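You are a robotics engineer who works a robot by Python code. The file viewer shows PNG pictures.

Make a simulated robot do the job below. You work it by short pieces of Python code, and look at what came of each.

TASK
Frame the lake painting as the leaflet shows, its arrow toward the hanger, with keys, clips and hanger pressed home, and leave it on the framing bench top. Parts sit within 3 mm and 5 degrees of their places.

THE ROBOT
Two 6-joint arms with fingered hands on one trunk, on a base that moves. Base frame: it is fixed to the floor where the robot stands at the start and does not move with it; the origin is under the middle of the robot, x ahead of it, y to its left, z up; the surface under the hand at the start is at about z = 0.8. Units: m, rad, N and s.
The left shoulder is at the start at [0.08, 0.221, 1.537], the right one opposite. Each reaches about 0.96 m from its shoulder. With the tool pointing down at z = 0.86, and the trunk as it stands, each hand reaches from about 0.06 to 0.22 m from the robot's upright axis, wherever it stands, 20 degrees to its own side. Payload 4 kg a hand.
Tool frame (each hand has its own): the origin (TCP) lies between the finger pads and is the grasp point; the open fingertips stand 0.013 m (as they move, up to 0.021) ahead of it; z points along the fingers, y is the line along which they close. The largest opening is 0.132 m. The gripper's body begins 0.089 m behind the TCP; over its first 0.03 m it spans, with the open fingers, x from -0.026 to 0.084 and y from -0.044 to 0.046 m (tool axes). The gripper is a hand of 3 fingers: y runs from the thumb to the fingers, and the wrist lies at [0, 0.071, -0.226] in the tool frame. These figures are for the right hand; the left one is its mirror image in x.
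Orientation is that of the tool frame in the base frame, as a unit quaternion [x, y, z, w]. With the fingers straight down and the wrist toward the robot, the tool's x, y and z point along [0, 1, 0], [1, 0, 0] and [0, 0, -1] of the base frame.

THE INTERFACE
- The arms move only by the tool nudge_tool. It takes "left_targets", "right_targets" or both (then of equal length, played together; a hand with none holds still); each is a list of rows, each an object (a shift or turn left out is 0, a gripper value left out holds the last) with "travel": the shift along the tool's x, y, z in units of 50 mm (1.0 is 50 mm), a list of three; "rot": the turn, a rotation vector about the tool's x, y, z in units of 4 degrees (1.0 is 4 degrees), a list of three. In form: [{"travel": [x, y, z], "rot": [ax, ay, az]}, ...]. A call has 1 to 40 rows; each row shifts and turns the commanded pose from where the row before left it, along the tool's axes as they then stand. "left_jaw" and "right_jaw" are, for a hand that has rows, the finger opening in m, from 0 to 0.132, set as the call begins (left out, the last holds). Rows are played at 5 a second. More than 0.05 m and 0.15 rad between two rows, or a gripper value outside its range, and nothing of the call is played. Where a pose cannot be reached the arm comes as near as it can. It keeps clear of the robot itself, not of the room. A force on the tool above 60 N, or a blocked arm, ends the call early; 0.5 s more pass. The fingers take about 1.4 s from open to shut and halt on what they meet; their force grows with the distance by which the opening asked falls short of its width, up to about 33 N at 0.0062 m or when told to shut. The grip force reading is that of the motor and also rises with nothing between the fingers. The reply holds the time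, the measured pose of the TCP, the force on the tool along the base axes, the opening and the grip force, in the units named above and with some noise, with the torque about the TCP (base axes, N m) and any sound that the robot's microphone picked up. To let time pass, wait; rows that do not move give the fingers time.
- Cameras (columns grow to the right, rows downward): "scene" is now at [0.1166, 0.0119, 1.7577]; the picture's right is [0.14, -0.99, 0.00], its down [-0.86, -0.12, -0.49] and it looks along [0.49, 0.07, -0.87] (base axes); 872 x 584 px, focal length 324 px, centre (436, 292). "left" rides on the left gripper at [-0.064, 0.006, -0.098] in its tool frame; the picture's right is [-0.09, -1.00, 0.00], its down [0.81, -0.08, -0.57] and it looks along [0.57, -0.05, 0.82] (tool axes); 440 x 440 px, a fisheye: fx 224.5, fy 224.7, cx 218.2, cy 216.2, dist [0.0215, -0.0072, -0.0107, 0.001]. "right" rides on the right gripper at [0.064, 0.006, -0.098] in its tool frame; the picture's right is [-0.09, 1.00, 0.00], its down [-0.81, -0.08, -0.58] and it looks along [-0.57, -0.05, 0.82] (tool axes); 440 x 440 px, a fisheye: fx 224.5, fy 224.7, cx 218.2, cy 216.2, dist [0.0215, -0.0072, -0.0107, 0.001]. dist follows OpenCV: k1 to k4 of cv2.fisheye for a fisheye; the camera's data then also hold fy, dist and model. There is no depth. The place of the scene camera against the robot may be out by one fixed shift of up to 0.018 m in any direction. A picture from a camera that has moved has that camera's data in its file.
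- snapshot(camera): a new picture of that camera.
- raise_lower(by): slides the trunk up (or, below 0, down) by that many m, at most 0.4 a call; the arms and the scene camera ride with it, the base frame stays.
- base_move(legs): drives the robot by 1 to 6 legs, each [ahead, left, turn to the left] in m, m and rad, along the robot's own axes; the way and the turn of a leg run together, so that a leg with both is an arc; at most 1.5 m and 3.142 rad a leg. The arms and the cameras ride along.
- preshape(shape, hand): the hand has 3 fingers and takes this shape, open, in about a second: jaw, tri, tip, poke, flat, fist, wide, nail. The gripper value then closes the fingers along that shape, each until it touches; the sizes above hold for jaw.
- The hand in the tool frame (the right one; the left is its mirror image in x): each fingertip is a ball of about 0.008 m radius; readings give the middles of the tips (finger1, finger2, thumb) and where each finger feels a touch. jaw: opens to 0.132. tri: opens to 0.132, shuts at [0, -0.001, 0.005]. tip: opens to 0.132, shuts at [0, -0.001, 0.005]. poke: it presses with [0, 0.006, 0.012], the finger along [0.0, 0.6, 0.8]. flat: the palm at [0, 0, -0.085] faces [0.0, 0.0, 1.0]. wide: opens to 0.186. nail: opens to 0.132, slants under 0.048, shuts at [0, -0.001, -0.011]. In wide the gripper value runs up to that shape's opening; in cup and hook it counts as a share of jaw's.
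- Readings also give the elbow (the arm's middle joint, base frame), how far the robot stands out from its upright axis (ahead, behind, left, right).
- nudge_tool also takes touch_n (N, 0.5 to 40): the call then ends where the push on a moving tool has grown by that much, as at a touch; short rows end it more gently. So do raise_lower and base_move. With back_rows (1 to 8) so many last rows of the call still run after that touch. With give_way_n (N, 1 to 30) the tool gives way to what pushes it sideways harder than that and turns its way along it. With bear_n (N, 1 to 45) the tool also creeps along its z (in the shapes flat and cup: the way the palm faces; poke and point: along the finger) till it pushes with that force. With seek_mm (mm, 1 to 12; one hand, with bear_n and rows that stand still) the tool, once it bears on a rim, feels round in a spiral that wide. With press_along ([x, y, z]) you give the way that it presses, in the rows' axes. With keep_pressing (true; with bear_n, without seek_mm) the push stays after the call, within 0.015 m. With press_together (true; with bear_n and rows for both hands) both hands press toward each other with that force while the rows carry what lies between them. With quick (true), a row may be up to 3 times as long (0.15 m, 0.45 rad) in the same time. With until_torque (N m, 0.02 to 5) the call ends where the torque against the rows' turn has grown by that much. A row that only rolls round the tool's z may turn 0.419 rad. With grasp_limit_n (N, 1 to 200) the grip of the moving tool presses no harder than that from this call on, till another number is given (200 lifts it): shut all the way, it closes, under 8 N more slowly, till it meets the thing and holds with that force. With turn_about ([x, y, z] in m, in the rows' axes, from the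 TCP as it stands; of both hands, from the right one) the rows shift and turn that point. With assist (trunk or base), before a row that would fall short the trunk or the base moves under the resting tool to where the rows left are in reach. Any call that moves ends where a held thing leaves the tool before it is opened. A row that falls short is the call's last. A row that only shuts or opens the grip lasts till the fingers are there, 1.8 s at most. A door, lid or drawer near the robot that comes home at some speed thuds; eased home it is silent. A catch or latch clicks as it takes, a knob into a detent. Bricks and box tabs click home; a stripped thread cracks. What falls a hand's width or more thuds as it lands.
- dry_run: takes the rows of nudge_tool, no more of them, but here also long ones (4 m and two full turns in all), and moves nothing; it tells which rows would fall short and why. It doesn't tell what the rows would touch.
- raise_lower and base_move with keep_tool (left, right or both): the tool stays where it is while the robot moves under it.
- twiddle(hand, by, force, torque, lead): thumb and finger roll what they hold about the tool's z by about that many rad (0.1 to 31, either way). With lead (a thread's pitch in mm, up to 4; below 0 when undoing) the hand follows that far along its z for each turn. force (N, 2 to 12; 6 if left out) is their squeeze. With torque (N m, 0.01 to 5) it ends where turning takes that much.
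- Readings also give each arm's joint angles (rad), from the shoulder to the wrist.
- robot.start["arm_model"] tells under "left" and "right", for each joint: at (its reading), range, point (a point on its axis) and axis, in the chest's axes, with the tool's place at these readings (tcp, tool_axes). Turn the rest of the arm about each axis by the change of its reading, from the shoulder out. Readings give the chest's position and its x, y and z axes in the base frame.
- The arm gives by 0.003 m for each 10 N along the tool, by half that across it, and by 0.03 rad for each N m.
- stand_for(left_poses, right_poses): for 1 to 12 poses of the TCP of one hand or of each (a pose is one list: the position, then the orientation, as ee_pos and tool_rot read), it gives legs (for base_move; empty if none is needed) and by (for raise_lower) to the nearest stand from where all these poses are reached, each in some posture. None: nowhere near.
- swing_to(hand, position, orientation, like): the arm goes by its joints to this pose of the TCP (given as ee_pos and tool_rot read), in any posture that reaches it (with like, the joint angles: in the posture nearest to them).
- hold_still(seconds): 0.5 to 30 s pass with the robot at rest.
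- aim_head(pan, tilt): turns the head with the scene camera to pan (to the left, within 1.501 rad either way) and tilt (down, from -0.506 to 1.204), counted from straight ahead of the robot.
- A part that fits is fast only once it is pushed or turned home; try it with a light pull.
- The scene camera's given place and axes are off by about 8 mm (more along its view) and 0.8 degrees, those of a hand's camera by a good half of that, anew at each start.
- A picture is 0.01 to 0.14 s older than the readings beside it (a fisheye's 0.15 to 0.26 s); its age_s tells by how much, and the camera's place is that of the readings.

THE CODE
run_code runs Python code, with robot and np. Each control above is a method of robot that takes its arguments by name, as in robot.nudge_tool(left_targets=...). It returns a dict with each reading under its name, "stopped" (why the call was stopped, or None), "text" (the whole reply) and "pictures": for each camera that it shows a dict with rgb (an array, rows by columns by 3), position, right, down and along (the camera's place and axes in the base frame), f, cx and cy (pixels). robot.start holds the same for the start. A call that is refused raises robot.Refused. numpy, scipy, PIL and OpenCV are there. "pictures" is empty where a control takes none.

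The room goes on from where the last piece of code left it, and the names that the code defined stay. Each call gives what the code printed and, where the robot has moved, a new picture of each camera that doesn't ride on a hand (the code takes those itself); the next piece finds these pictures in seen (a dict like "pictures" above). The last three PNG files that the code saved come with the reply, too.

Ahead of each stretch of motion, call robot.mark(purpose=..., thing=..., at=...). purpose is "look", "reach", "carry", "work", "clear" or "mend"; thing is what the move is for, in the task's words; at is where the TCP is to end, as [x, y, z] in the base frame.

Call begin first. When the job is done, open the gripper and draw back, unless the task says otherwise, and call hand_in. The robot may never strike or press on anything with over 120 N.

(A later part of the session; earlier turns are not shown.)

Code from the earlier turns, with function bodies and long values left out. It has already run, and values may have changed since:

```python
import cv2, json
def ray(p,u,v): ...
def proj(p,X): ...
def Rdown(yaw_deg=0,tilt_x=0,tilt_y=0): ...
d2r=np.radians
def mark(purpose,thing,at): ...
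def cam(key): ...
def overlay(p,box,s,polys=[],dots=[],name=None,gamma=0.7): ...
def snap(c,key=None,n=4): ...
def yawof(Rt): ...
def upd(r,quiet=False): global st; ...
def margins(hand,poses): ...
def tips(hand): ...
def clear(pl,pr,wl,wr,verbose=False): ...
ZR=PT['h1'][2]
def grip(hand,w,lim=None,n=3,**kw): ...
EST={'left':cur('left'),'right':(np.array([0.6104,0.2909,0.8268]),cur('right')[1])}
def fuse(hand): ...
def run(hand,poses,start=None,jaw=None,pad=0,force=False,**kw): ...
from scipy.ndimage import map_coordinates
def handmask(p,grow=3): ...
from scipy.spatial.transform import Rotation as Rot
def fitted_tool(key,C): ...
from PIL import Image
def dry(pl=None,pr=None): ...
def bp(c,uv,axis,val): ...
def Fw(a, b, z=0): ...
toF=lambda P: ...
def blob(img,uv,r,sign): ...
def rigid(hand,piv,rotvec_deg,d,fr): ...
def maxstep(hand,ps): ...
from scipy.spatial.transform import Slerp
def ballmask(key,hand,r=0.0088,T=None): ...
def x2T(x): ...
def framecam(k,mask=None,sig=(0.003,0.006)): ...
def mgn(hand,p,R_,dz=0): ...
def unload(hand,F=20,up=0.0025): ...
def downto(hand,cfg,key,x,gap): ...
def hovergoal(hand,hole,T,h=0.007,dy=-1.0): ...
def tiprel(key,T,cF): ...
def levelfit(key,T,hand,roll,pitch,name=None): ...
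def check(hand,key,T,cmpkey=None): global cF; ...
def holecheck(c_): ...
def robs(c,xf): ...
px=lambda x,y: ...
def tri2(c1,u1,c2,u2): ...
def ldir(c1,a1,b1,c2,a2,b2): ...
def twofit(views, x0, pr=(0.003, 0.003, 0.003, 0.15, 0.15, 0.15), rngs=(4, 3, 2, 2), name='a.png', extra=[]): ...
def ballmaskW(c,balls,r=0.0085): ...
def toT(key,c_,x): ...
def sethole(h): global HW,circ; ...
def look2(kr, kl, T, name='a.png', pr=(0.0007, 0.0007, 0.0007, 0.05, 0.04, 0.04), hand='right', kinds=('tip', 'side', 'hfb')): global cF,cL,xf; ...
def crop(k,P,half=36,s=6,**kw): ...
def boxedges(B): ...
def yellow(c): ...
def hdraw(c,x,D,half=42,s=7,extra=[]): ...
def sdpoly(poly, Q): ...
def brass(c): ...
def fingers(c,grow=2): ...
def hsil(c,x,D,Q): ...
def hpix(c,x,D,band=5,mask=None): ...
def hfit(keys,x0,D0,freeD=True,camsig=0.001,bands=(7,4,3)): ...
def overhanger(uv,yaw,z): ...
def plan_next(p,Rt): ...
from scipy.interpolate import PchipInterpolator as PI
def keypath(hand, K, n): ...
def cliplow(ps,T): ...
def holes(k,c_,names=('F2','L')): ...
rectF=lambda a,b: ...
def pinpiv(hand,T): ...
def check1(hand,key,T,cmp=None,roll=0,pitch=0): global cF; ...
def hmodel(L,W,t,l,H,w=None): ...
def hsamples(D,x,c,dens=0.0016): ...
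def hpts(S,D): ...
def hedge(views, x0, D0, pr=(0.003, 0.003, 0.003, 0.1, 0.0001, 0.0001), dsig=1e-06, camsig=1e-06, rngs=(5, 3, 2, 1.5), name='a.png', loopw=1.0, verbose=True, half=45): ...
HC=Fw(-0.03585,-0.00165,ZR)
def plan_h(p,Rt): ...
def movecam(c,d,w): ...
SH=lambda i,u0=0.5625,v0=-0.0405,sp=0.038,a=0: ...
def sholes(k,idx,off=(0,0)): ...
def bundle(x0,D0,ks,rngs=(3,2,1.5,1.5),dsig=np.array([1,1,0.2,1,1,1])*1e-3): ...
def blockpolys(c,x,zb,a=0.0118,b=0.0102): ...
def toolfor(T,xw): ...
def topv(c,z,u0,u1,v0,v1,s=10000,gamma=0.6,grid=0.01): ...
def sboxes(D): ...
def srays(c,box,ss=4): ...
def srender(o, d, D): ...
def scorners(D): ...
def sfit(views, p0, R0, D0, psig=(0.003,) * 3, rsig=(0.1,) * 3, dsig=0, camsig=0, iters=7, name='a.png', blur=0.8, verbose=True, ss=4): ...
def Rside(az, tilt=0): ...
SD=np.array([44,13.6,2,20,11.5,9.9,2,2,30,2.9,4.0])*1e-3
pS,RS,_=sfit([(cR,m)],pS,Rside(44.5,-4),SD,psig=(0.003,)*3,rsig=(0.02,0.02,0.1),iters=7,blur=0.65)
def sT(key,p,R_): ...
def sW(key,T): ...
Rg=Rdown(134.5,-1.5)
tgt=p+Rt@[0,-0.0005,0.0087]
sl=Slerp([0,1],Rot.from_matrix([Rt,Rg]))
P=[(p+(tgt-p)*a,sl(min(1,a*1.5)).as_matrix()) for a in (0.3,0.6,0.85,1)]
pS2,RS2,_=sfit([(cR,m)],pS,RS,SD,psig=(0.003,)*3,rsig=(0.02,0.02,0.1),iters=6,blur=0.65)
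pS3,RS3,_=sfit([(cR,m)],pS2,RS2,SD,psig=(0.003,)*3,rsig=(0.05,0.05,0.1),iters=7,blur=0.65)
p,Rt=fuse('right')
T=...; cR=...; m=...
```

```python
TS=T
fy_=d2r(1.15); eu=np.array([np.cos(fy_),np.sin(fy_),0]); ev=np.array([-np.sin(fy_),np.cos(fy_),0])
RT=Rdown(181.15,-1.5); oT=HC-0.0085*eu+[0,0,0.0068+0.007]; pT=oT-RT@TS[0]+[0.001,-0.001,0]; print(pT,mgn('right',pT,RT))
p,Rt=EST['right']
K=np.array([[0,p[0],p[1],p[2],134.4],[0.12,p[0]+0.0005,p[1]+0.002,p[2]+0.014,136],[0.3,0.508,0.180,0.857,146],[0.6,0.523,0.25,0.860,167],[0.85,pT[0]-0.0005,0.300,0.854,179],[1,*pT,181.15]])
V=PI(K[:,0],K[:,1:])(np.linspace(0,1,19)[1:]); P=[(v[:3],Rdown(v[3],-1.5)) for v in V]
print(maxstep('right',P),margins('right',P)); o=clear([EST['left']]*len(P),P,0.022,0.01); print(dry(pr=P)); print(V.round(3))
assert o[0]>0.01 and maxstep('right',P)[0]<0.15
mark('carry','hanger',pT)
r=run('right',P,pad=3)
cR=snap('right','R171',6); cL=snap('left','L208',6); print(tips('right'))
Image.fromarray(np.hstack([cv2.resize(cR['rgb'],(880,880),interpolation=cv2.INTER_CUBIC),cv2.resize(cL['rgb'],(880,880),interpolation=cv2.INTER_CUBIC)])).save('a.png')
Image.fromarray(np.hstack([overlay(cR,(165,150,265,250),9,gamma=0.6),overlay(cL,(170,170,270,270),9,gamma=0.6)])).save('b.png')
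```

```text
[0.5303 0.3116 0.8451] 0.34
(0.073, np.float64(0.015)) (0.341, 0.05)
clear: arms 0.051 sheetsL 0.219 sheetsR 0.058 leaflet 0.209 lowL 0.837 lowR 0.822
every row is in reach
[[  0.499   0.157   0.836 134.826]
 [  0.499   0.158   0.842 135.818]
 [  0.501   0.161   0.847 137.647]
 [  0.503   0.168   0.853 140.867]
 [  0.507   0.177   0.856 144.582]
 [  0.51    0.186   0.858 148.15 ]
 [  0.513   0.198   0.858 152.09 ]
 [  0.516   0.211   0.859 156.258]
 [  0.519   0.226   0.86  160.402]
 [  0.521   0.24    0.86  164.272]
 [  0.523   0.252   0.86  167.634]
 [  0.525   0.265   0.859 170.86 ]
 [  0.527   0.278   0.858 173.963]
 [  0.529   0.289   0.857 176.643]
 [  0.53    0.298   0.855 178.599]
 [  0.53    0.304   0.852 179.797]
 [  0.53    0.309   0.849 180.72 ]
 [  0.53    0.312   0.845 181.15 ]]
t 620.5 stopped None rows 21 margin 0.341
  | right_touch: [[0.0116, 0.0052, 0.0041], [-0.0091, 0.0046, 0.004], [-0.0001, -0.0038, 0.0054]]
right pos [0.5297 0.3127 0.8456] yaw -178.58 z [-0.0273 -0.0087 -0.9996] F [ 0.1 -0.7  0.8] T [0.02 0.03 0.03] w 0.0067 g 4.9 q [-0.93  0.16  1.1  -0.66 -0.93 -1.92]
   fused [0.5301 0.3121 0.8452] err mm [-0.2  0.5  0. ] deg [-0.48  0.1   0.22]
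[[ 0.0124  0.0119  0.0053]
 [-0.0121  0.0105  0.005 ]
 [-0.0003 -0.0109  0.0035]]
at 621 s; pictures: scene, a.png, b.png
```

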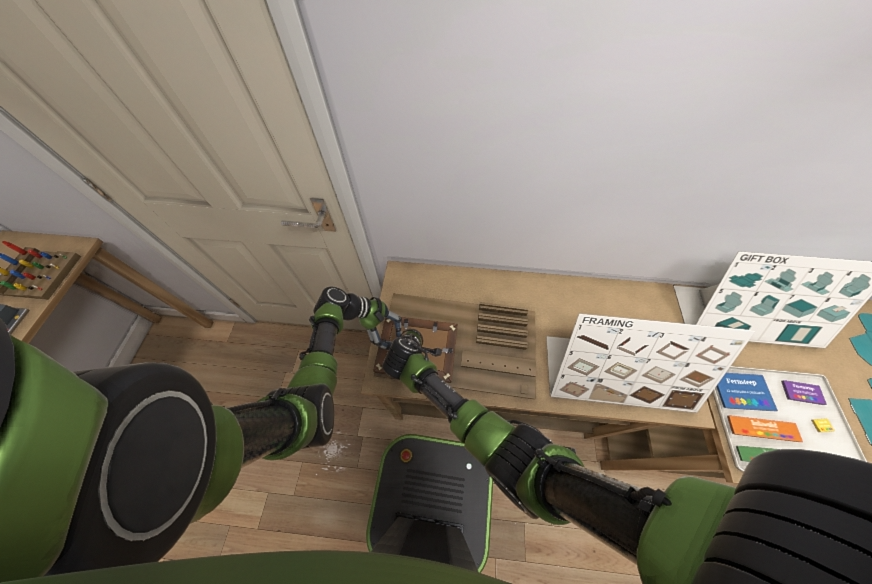

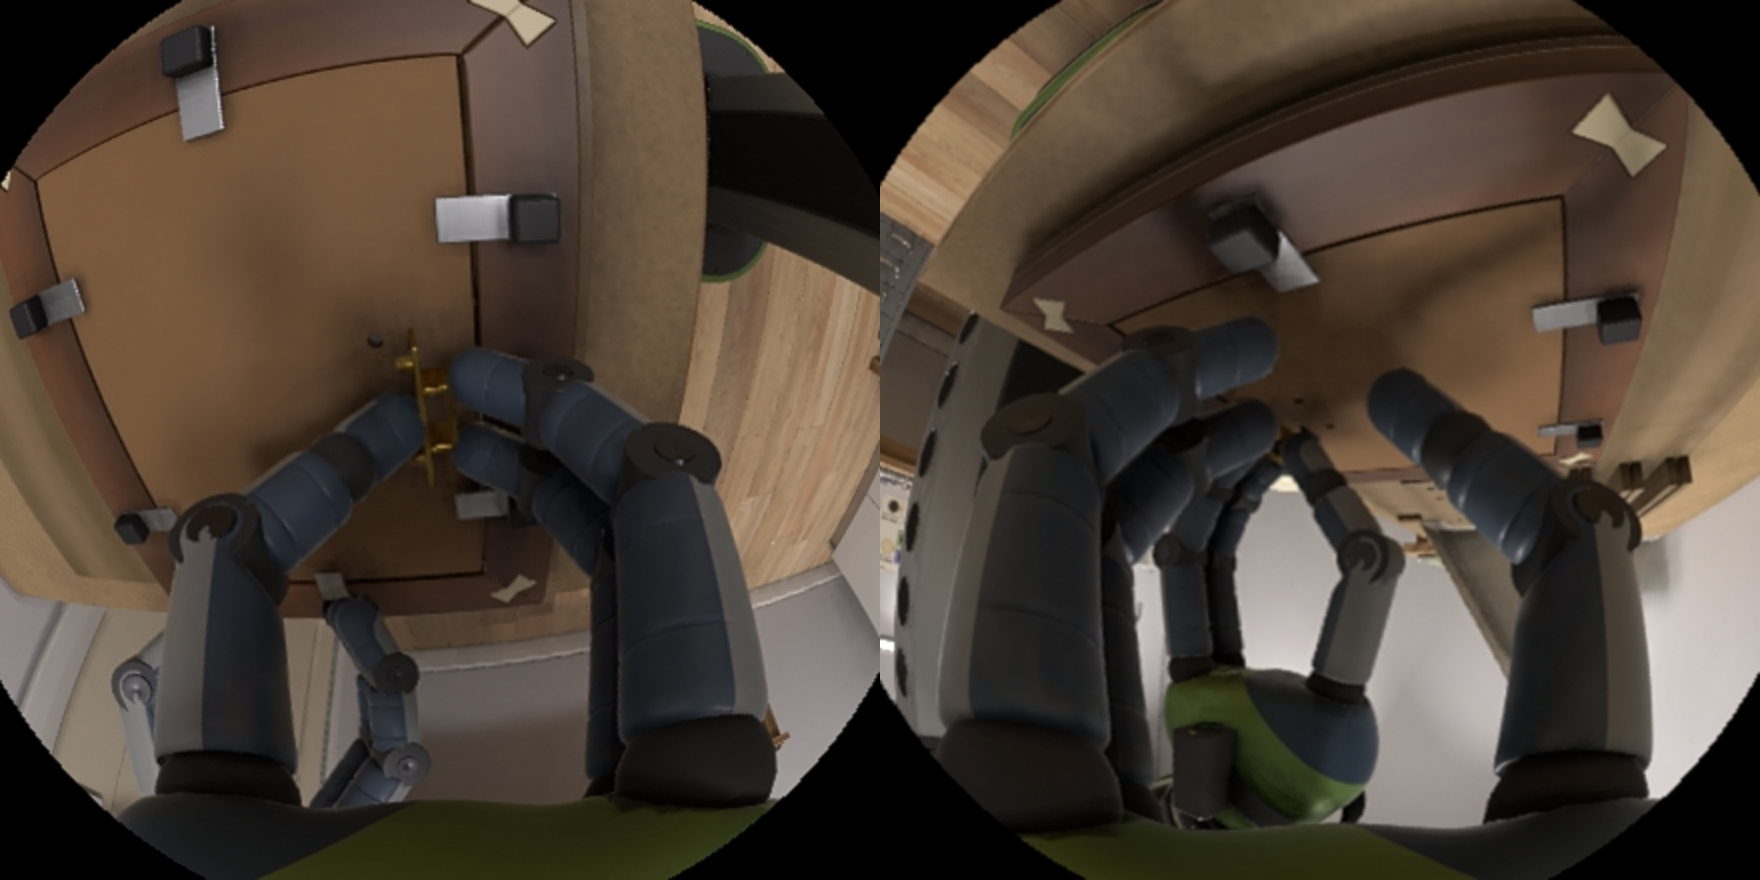

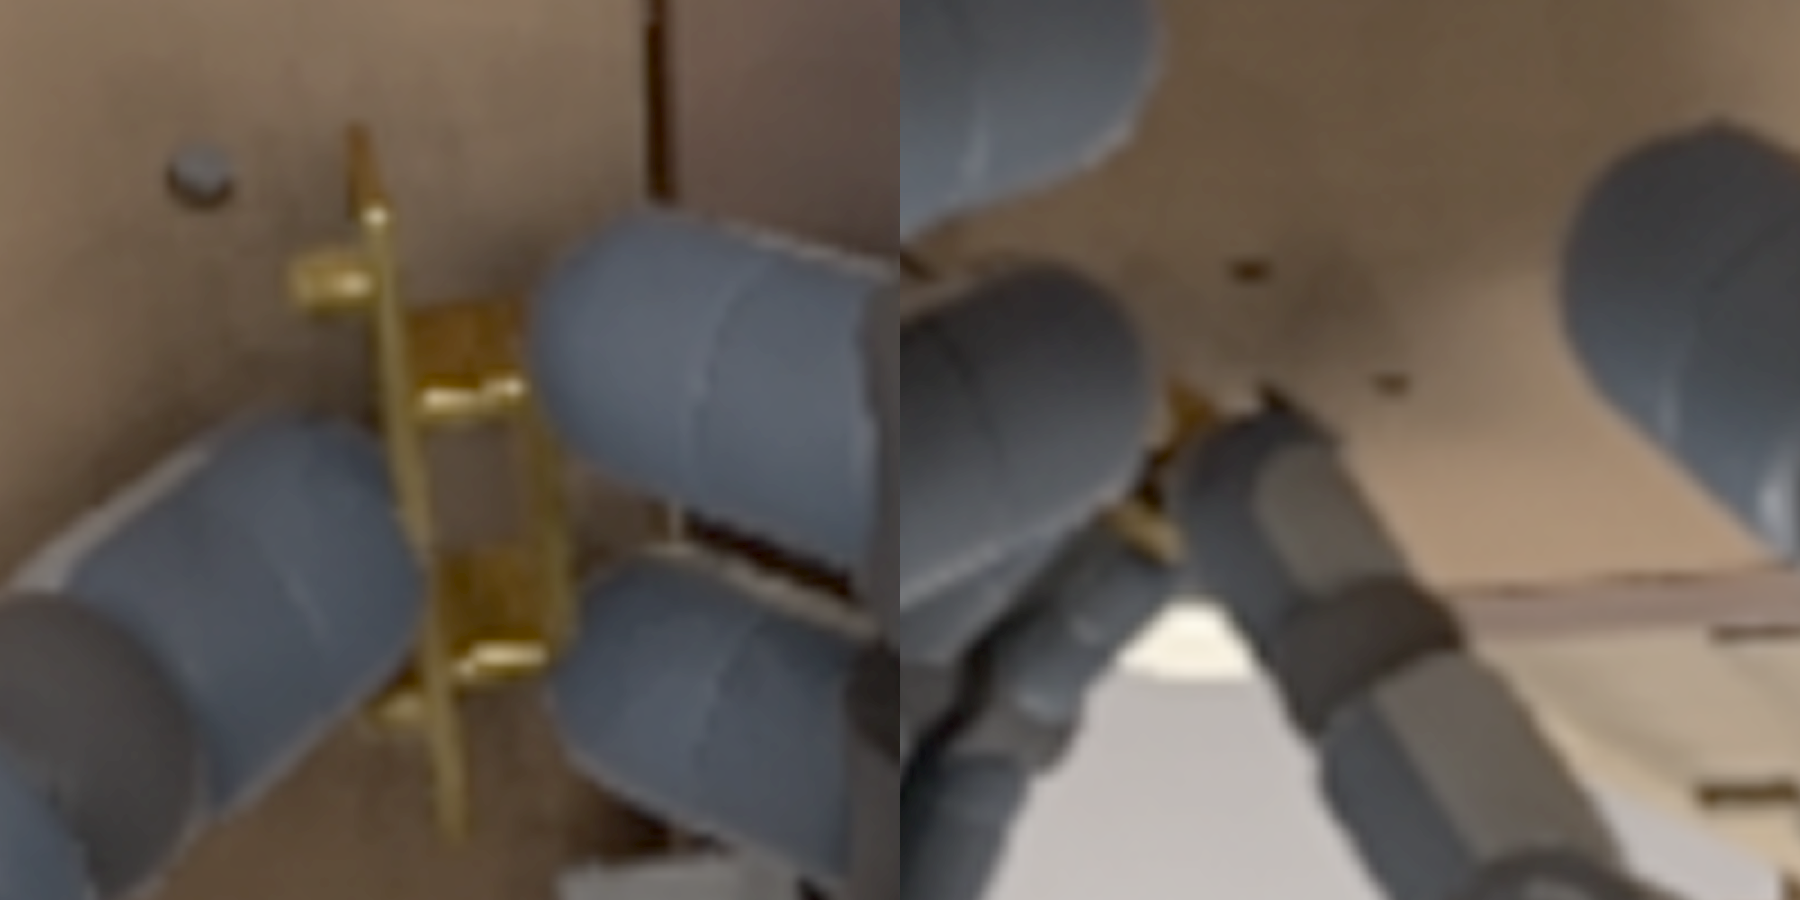

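```python
H1F,H2F=np.array([-0.0359,-0.0165]),np.array([-0.0358,0.0132])
def holefit(c_,ab,z=ZR,r0=0.0021):
    # rim of a hole: where the colour leaves that of the board
    P0=Fw(ab[0],ab[1],z); cen=P0[:2].copy(); r_=r0; img=c_['rgb'].astype(np.float32); A=np.linspace(0,2*np.pi,24,endpoint=False); rr=np.arange(0,0.0042,0.0001)
    for it in range(4):
        X=cen+rr[None,:,None]*np.c_[np.cos(A),np.sin(A)][:,None,:]; uv=proj(c_,np.concatenate([X,np.full(X.shape[:2]+(1,),z)],-1))
        g=map_coordinates(img[...,0]*1.0-0.6*img[...,2],[uv[...,1],uv[...,0]],order=3); o=g[:,-8:].mean(1); i_=g[:,:20].min(1); th=(o+i_)/2; e=[]
        for a in range(len(A)):
            k=np.where(g[a,:-4]<th[a])[0].max(); e.append(rr[k]+0.0001*(th[a]-g[a,k])/(g[a,k+1]-g[a,k]))
        e=np.array(e); s=np.linalg.lstsq(np.c_[np.cos(A),np.sin(A),np.ones(24)],e,rcond=None)[0]; cen=cen+s[:2]; r_=s[2]
    return np.r_[cen,z],r_
def hstate(k,T,name='a.png',rsig=(0.05,0.05,0.1),W0=None,psig=(0.003,)*3,iters=6):
    c0=cam(k); fm=fingers(c0,3)&ballmask(k,'right',r=0.03); c_=framecam(k,handmask(c0)|ballmask(k,'right',r=0.022)); tp,Rt=fitted_tool(k,{k:c_})
    m=fingers(c0,1)&ballmask(k,'right',r=0.011)
    p0,R0=W0 if W0 is not None else (tp+Rt@T[0],Rt@T[1])
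    p_,R_,_=sfit([(c_,m)],p0,R0,SD,psig=psig,rsig=rsig,iters=iters,blur=0.65,name=name)
    T2=(Rt.T@(p_-tp),Rt.T@R_); print('tool',tp.round(4),'yaw %.2f'%(yawof(Rt)%360),Rt[:,2].round(3),'cam shift',((c_['position']-c0['position'])*1e3).round(1),'in tool',(T2[0]*1e3).round(1))
    return c_,p_,R_,T2,tp,Rt
c_,pH,RH,T2,tpf,Rtf=hstate('R171',TS); print(T2[1].round(3))
h1,r1=holefit(c_,H1F); print('H1',(toF(h1)*1e3).round(2),r1)
for s in(-1,1):
    e=pH+RH@[-SD[1]/2,s*0.015,0]; print('edge at pin',s,(toF(e)*1e3).round(1),'height %.1f'%((e[2]-ZR)*1e3))
circ_=lambda P,r_:proj(c_,np.array([P+r_*np.array([np.cos(a),np.sin(a),0]) for a in np.linspace(0,6.283,24)]))
overlay(c_,(175,155,225,205),18,polys=[circ_(h1,r1)],name='b.png',gamma=0.6);
```

```text
pos [0.5322 0.3155 0.8347] sd [0.09 0.4  0.59] [0.8 0.5 0.3] rms 0.43 long az 92.1 el 2.5 loop el -5.0  
tool [0.5263 0.3154 0.8435] yaw 182.14 [-0.025 -0.004 -1.   ] cam shift [-3.6  3.2 -1.6] in tool [ 0.1 -6.1  8.7]
[[ 0.046 -0.999 -0.005]
 [ 0.111  0.     0.994]
 [-0.993 -0.047  0.111]]
H1 [-36.36 -16.06] 0.002230829667970799
edge at pin -1 [-46.  -12.8] height 3.4
edge at pin 1 [-46.5  17.2] height 4.7
at 621 s; pictures: a.png, b.png
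```

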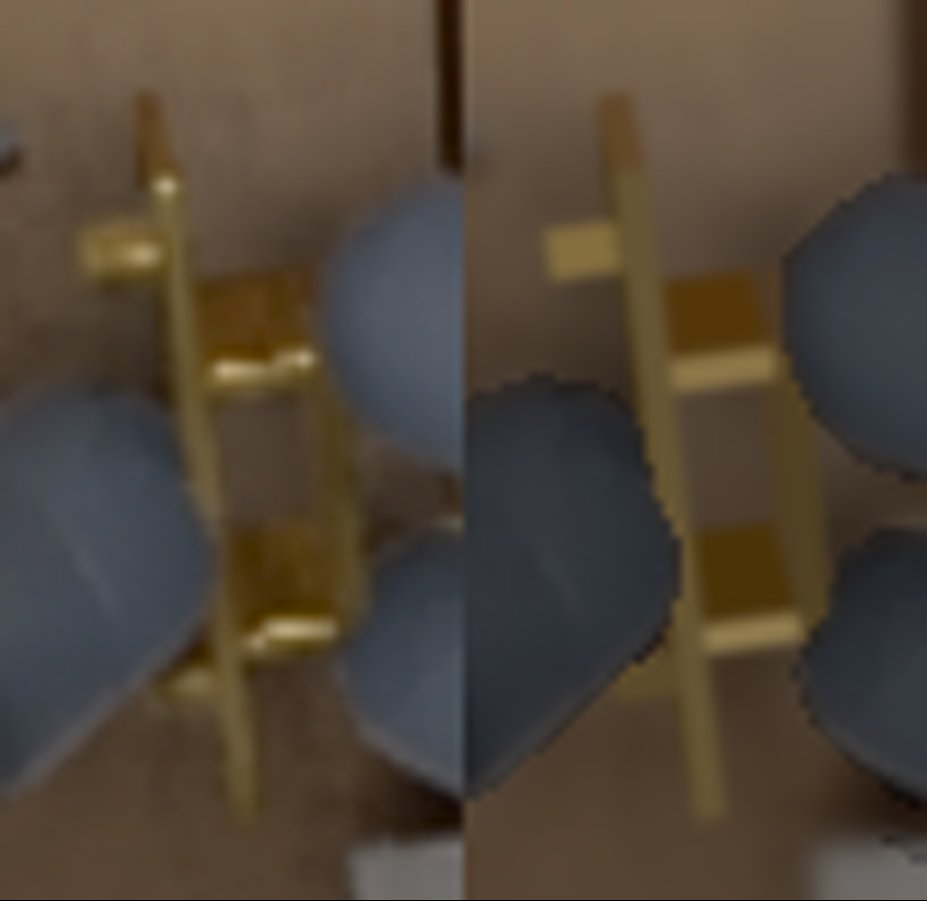

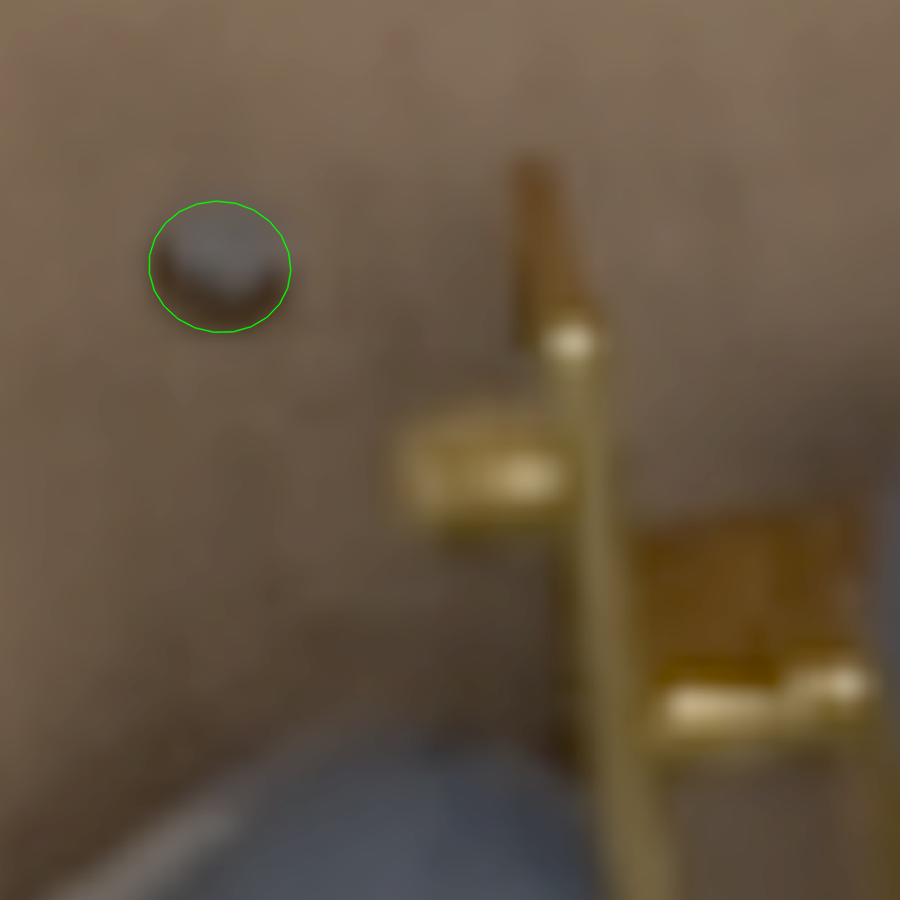

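```python
p,Rt=EST['right']; p=0.5*(p+fuse('right')[0]); EST['right']=(p,Rt)
piv=p+Rt@T2[0]
P=rigid('right',piv,[0,0,-1.1],0.0021*eu-0.0030*ev+[0,0,-0.0030],[(0.45,0.2),(0.85,0.6),(1,1)])
mark('carry','hanger',P[-1][0])
r=run('right',P,pad=3,touch_n=2.5)
snap('right','R172',6); snap('left','L209',6)
c_,pH,RH,T2,tpf,Rtf=hstate('R172',T2)
def hrep(c_,pH,RH):
    h1,r1=holefit(c_,H1F); print('H1',(toF(h1)*1e3).round(2),'r %.2f'%(r1*1e3))
    for s in(-1,1):
        e=pH+RH@[-SD[1]/2,s*0.015,0]; e2=bp(c_,proj(c_,e),2,ZR); print('edge at pin',s,(toF(e)*1e3).round(1),'height %.1f'%((e[2]-ZR)*1e3),' if on board',(toF(e2)*1e3).round(1))
hrep(c_,pH,RH)
Image.fromarray(np.hstack([overlay(cam('R172'),(165,150,265,250),9,gamma=0.6),overlay(cam('L209'),(180,180,250,250),900/70,gamma=0.6)[:900,:900]])).save('b.png')
```

```text
t 622.0 stopped None rows 6 margin 0.326
  | right_touch: [[0.0114, 0.0052, 0.0039], [-0.0086, 0.0044, 0.0045], [0.0001, -0.0037, 0.0049]]
right pos [0.5327 0.3103 0.8423] yaw -179.71 z [-0.0302 -0.0083 -0.9995] F [-0.  -0.4 -0.3] T [-0.02 -0.02  0.  ] w 0.0049 g 2.7 q [-0.92  0.17  1.08 -0.67 -0.92 -1.9 ]
   fused [0.5327 0.3096 0.8413] err mm [ 0.4  0.4 -0.9] deg [-0.03  0.1  -0.02]
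pos [0.5344 0.3105 0.8322] sd [0.08 0.4  0.63] [0.9 0.4 0.3] rms 0.36 long az 91.1 el 0.7 loop el -4.9  
tool [0.5284 0.3117 0.8399] yaw 181.01 [-0.026 -0.003 -1.   ] cam shift [-3.7  2.1 -0.9] in tool [ 1.3 -6.2  7.5]
H1 [-36.13 -15.45] r 1.68
edge at pin -1 [-44.2 -18. ] height 1.4  if on board [-44.  -17.4]
edge at pin 1 [-44.1  12. ] height 1.8  if on board [-44.   13.2]
at 622 s; pictures: scene, a.png, b.png
```

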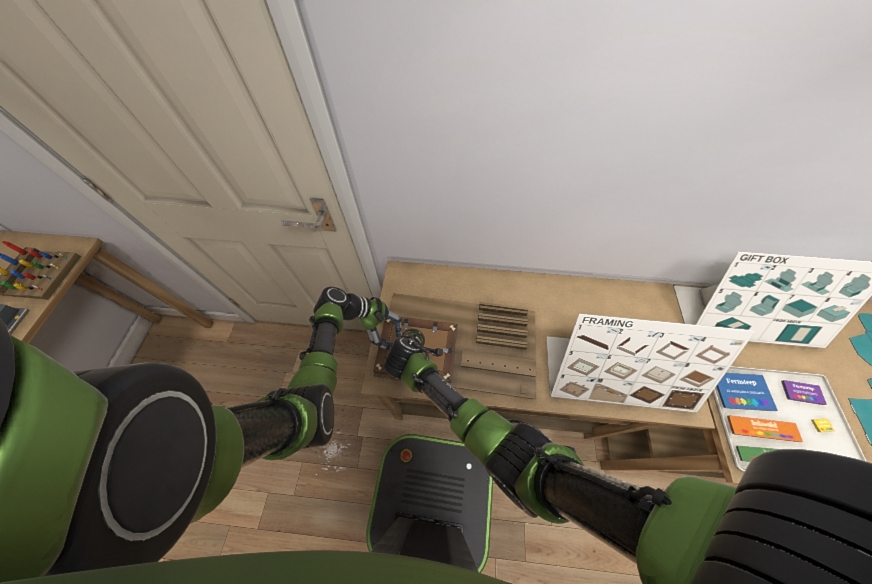

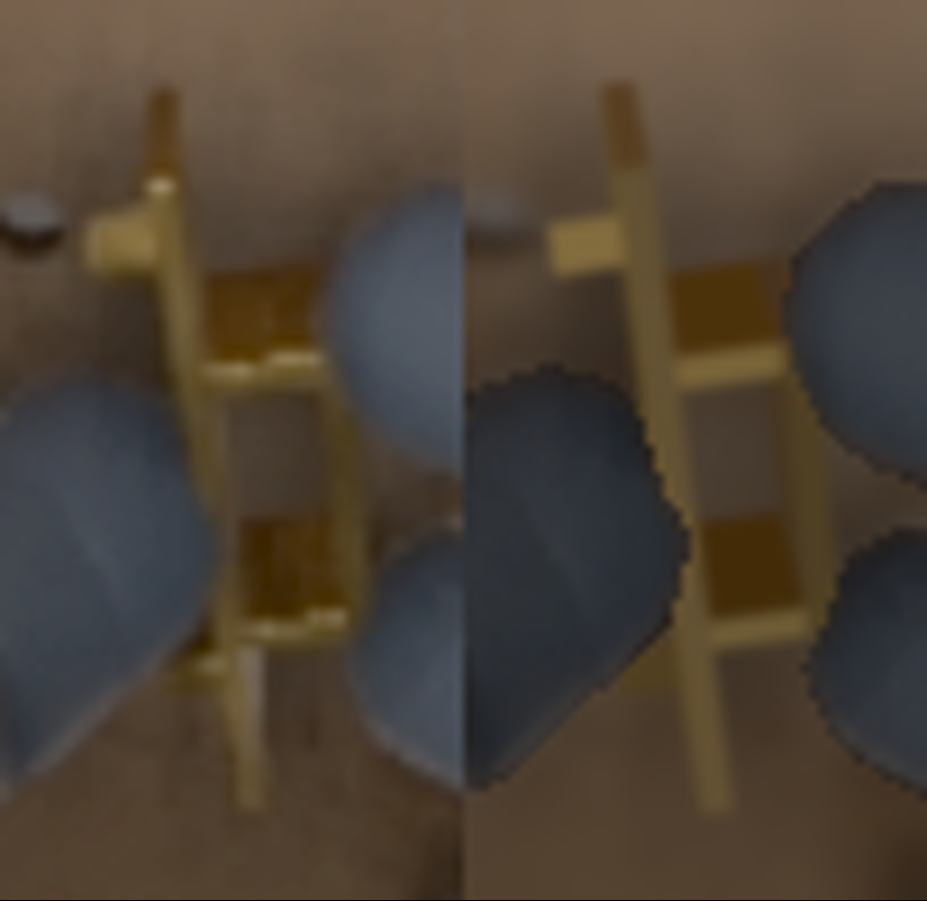

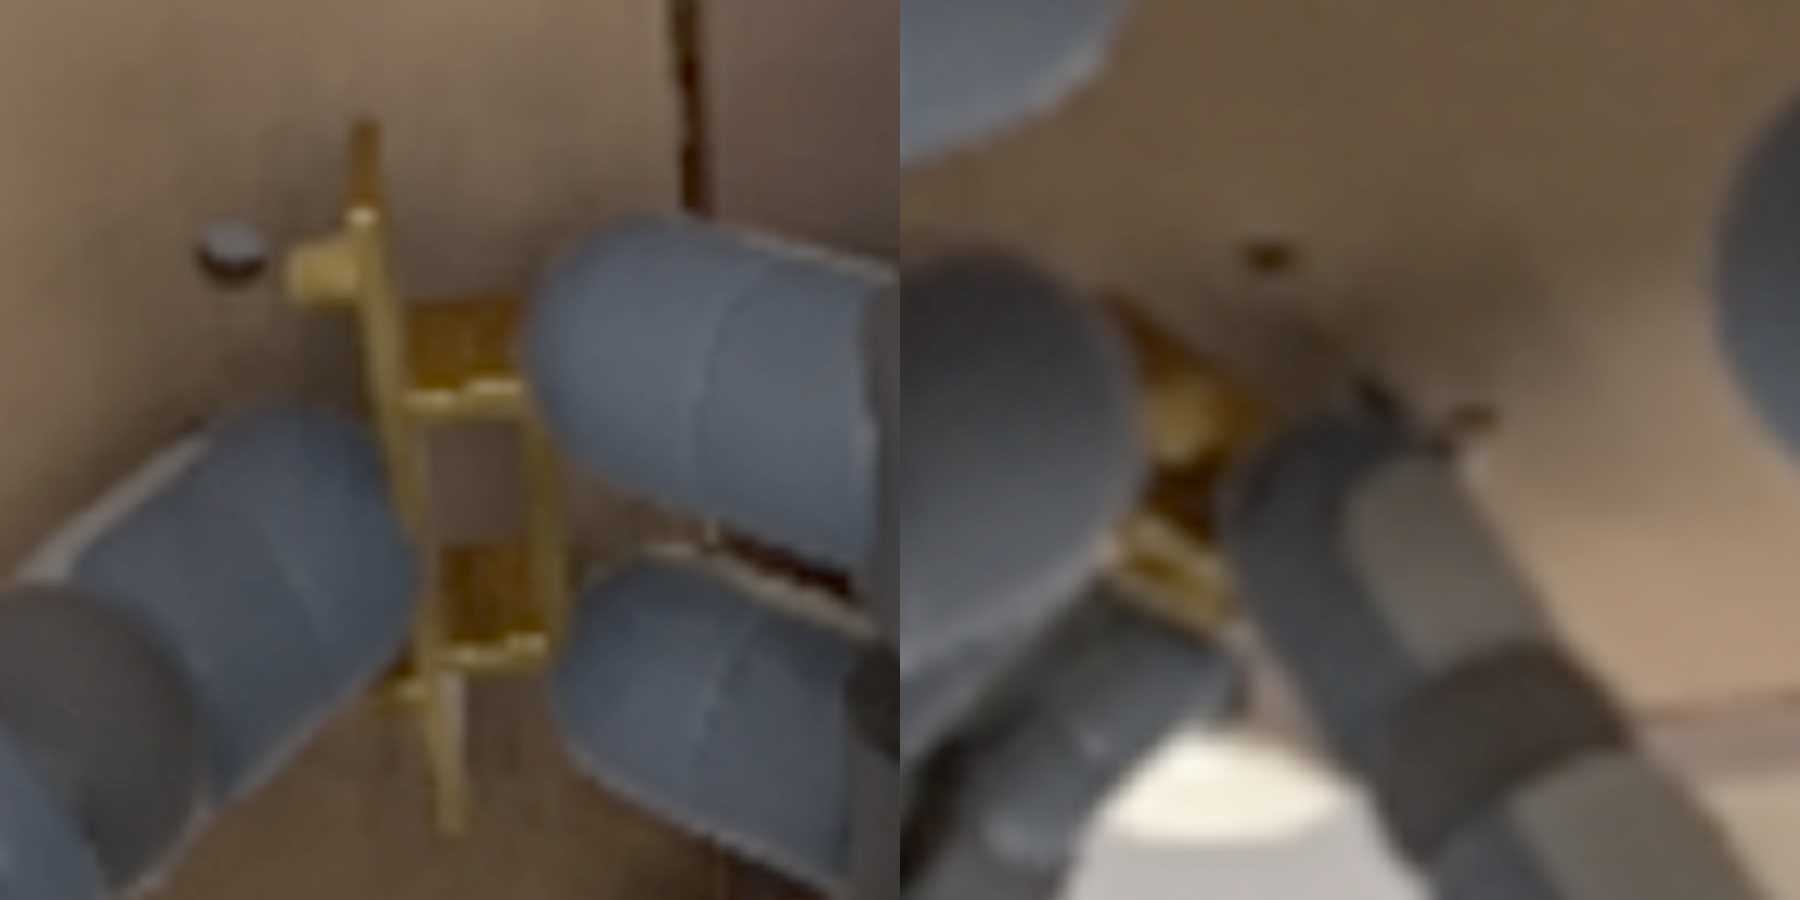

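```python
cL0=cam('L209'); mLh=handmask(cL0)
cLf=framecam('L209',mLh); print('L cam shift',((cLf['position']-cL0['position'])*1e3).round(1)); holecheck(cLf)
mL=fingers(cL0,1); mR=fingers(cam('R172'),1)&ballmask('R172','right',r=0.011)
p2,R2,_=sfit([(c_,mR),(cLf,mL)],pH,RH,SD,psig=(0.003,)*3,rsig=(0.02,0.05,0.1),camsig=0.0004,iters=6,blur=0.65)
hrep(c_,p2,R2)
def swire(c,p,R_):
    out=[]
    for lo,hi in sboxes(SD)[:2]:
        B=np.array([[x,y,z] for z in(lo[2],hi[2]) for x,y in((hi[0],hi[1]),(hi[0],lo[1]),(lo[0],lo[1]),(lo[0],hi[1]))]); out+=[proj(c,p+np.array(e)@R_.T) for e in boxedges(B)]
    for s in(-1,1): out.append(proj(c,p+np.array([[SD[9]/2*np.cos(a),s*0.015+SD[9]/2*np.sin(a),-SD[10]] for a in np.linspace(0,6.283,12)])@R_.T))
    return out
def hcirc(c,r_=0.0021): return [proj(c,np.array([Fw(*h,ZR)+r_*np.array([np.cos(a),np.sin(a),0]) for a in np.linspace(0,6.283,20)])) for h in(H1F,H2F)]
Image.fromarray(np.hstack([overlay(c_,(180,155,230,205),18,polys=swire(c_,p2,R2)+hcirc(c_),gamma=0.6),overlay(cLf,(185,190,235,240),18,polys=swire(cLf,p2,R2)+hcirc(cLf),gamma=0.6)])).save('b.png')
```

```text
L cam shift [-6.7  1.   0.5]
['H1 [-6.7  3.4]', 'H2 [-4.  -7.2]']
pos [0.534  0.3106 0.8325] sd [0.33 0.36 0.38] [0.6 0.4 0.3] rms 0.37 long az 91.0 el 0.3 loop el -4.7  [-0.3  0.3  0.1  0.3 -0.3 -0.1]
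H1 [-36.13 -15.45] r 1.68
edge at pin -1 [-44.6 -17.9] height 1.8  if on board [-44.4 -17.1]
edge at pin 1 [-44.5  12.1] height 2.0  if on board [-44.3  13.4]
at 622 s; pictures: a.png, b.png
```

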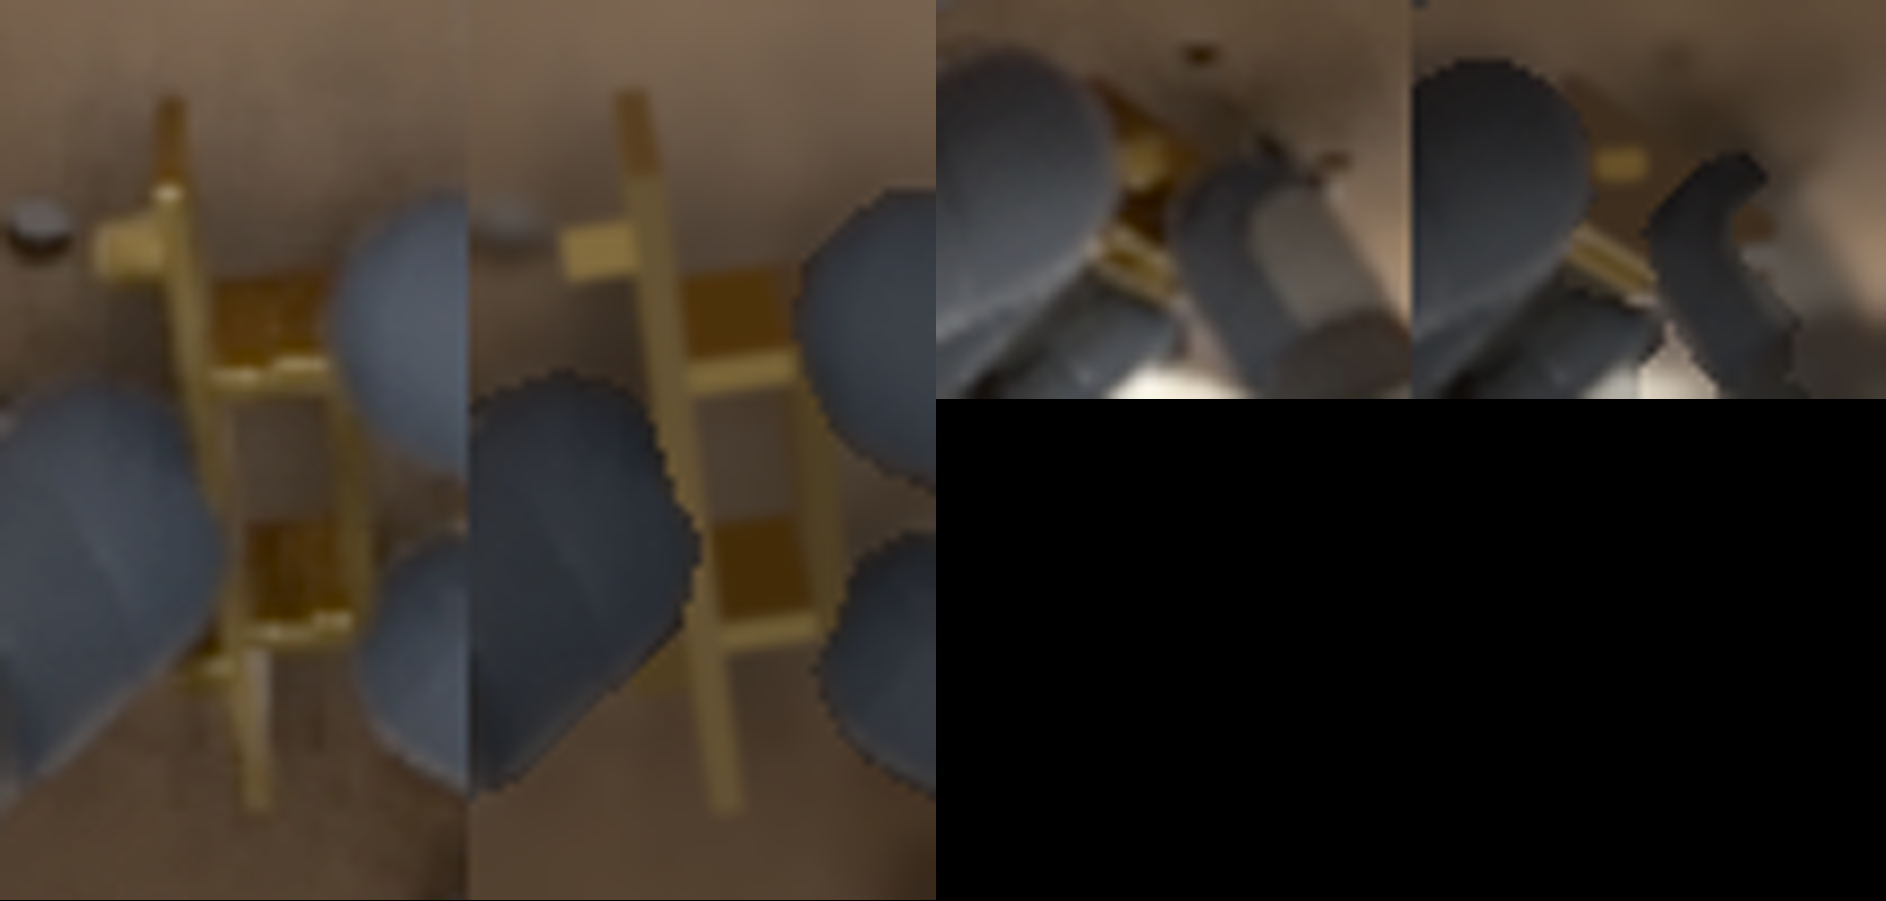

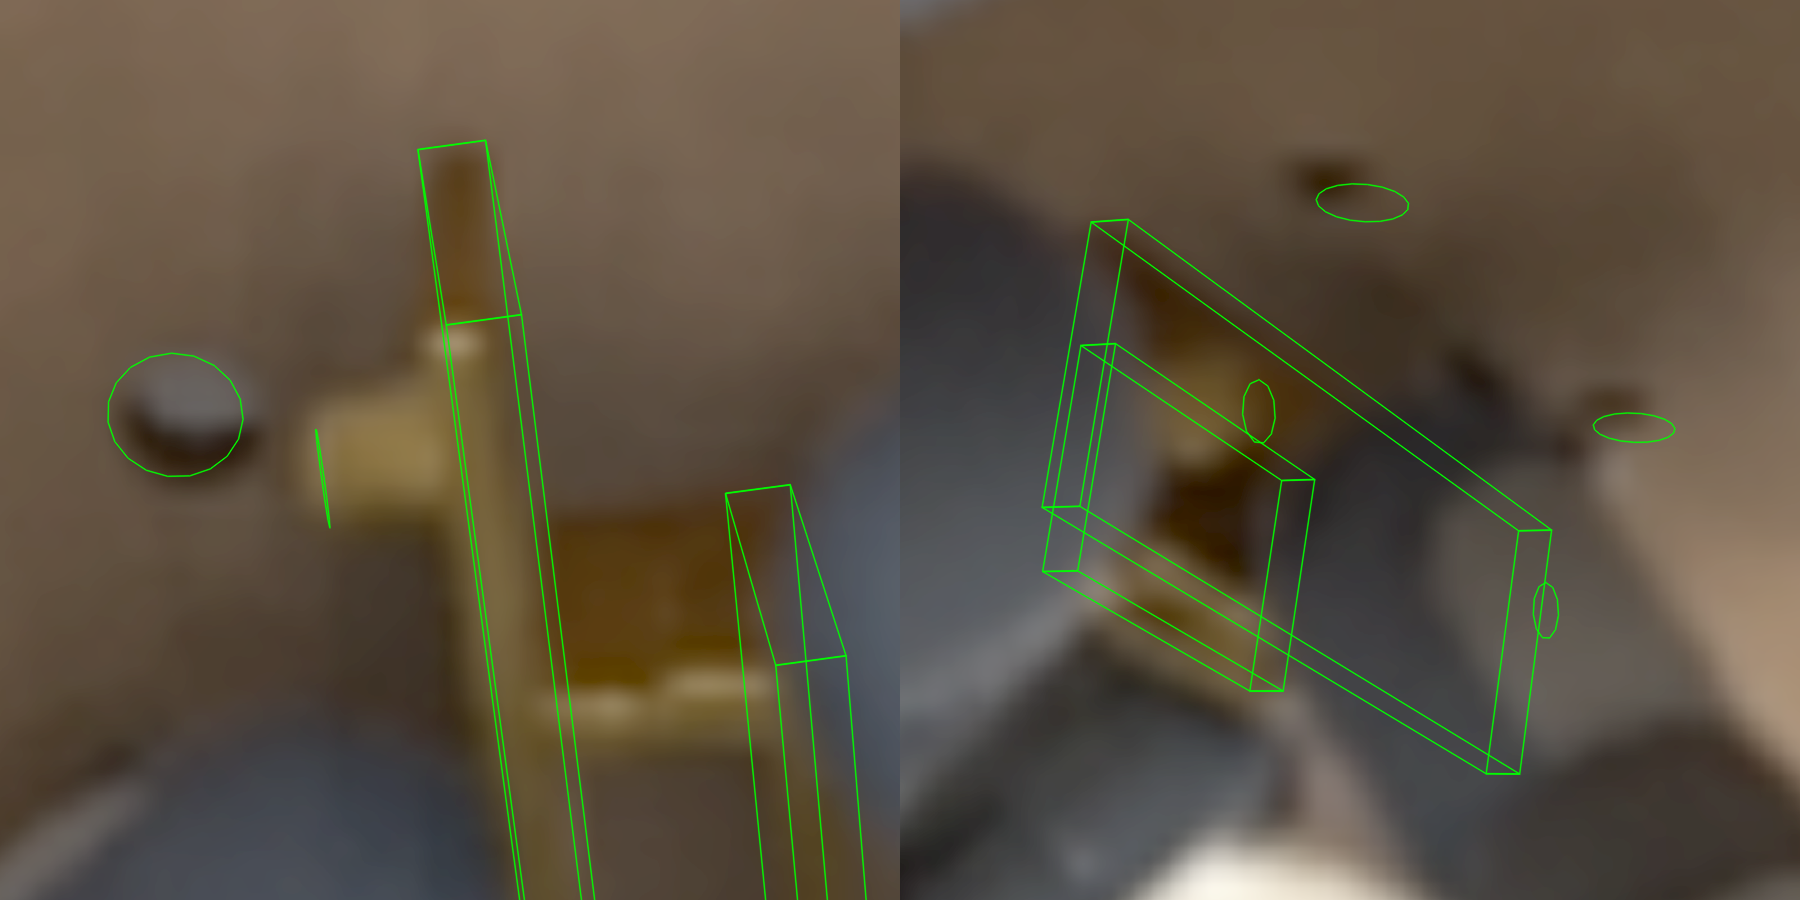

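```python
H1F,H2F=np.array([-0.0364,-0.0162]),np.array([-0.0363,0.0137])
def tieL(k,c0=None):
    c0=c0 or cLf; c=dict(c0); c['rgb']=cam(k)['rgb']; q=[blob(c['rgb'],uv,3.2,-1) for uv in LHUV]; d=0
    for h,uv in zip((H1F,H2F),q):
        P=Fw(*h,ZR); r_=ray(c,*uv); e=P-c['position']; d=d+(e-(e@r_)*r_)*(0.3 if h is H1F else 0.7)
    c['position']=c['position']+d; print('tie',(d*1e3).round(1),[ (proj(c,Fw(*h,ZR))-uv).round(2) for h,uv in zip((H1F,H2F),q)],np.round(q,2).tolist()); return c
LHUV=[np.array([185+715/18,190+402/18]),np.array([185+428/18,190+180/18])]
cLt=tieL('L209')
mL=fingers(cL0,1)|(np.mgrid[:440,:440][1]>209+np.maximum(0,(213-np.mgrid[:440,:440][0])))
p2,R2,_=sfit([(c_,mR),(cLt,mL)],pH,RH,SD,psig=(0.003,)*3,rsig=(0.01,0.05,0.1),camsig=0.0002,iters=6,blur=0.65)
hrep(c_,p2,R2)
Image.fromarray(np.hstack([overlay(c_,(180,155,230,205),18,polys=swire(c_,p2,R2)+hcirc(c_),gamma=0.6),overlay(cLt,(185,190,235,240),18,polys=swire(cLt,p2,R2)+hcirc(cLt),gamma=0.6)])).save('b.png')
```

```text
tie [ 1.5 -0.9  0.2] [array([ 2.08, -0.75]), array([-1.01,  0.37])] [[221.13, 214.07], [208.66, 200.3]]
pos [0.5344 0.3102 0.8326] sd [0.19 0.24 0.24] [0.4 0.4 0.3] rms 0.37 long az 90.9 el 0.5 loop el -4.7  [ 0.1 -0.  -0.  -0.1  0.   0. ]
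H1 [-36.22 -15.44] r 1.69
edge at pin -1 [-44.2 -18.4] height 1.8  if on board [-44.  -17.6]
edge at pin 1 [-44.1  11.6] height 2.1  if on board [-43.9  13.1]
at 622 s; pictures: a.png, b.png
```

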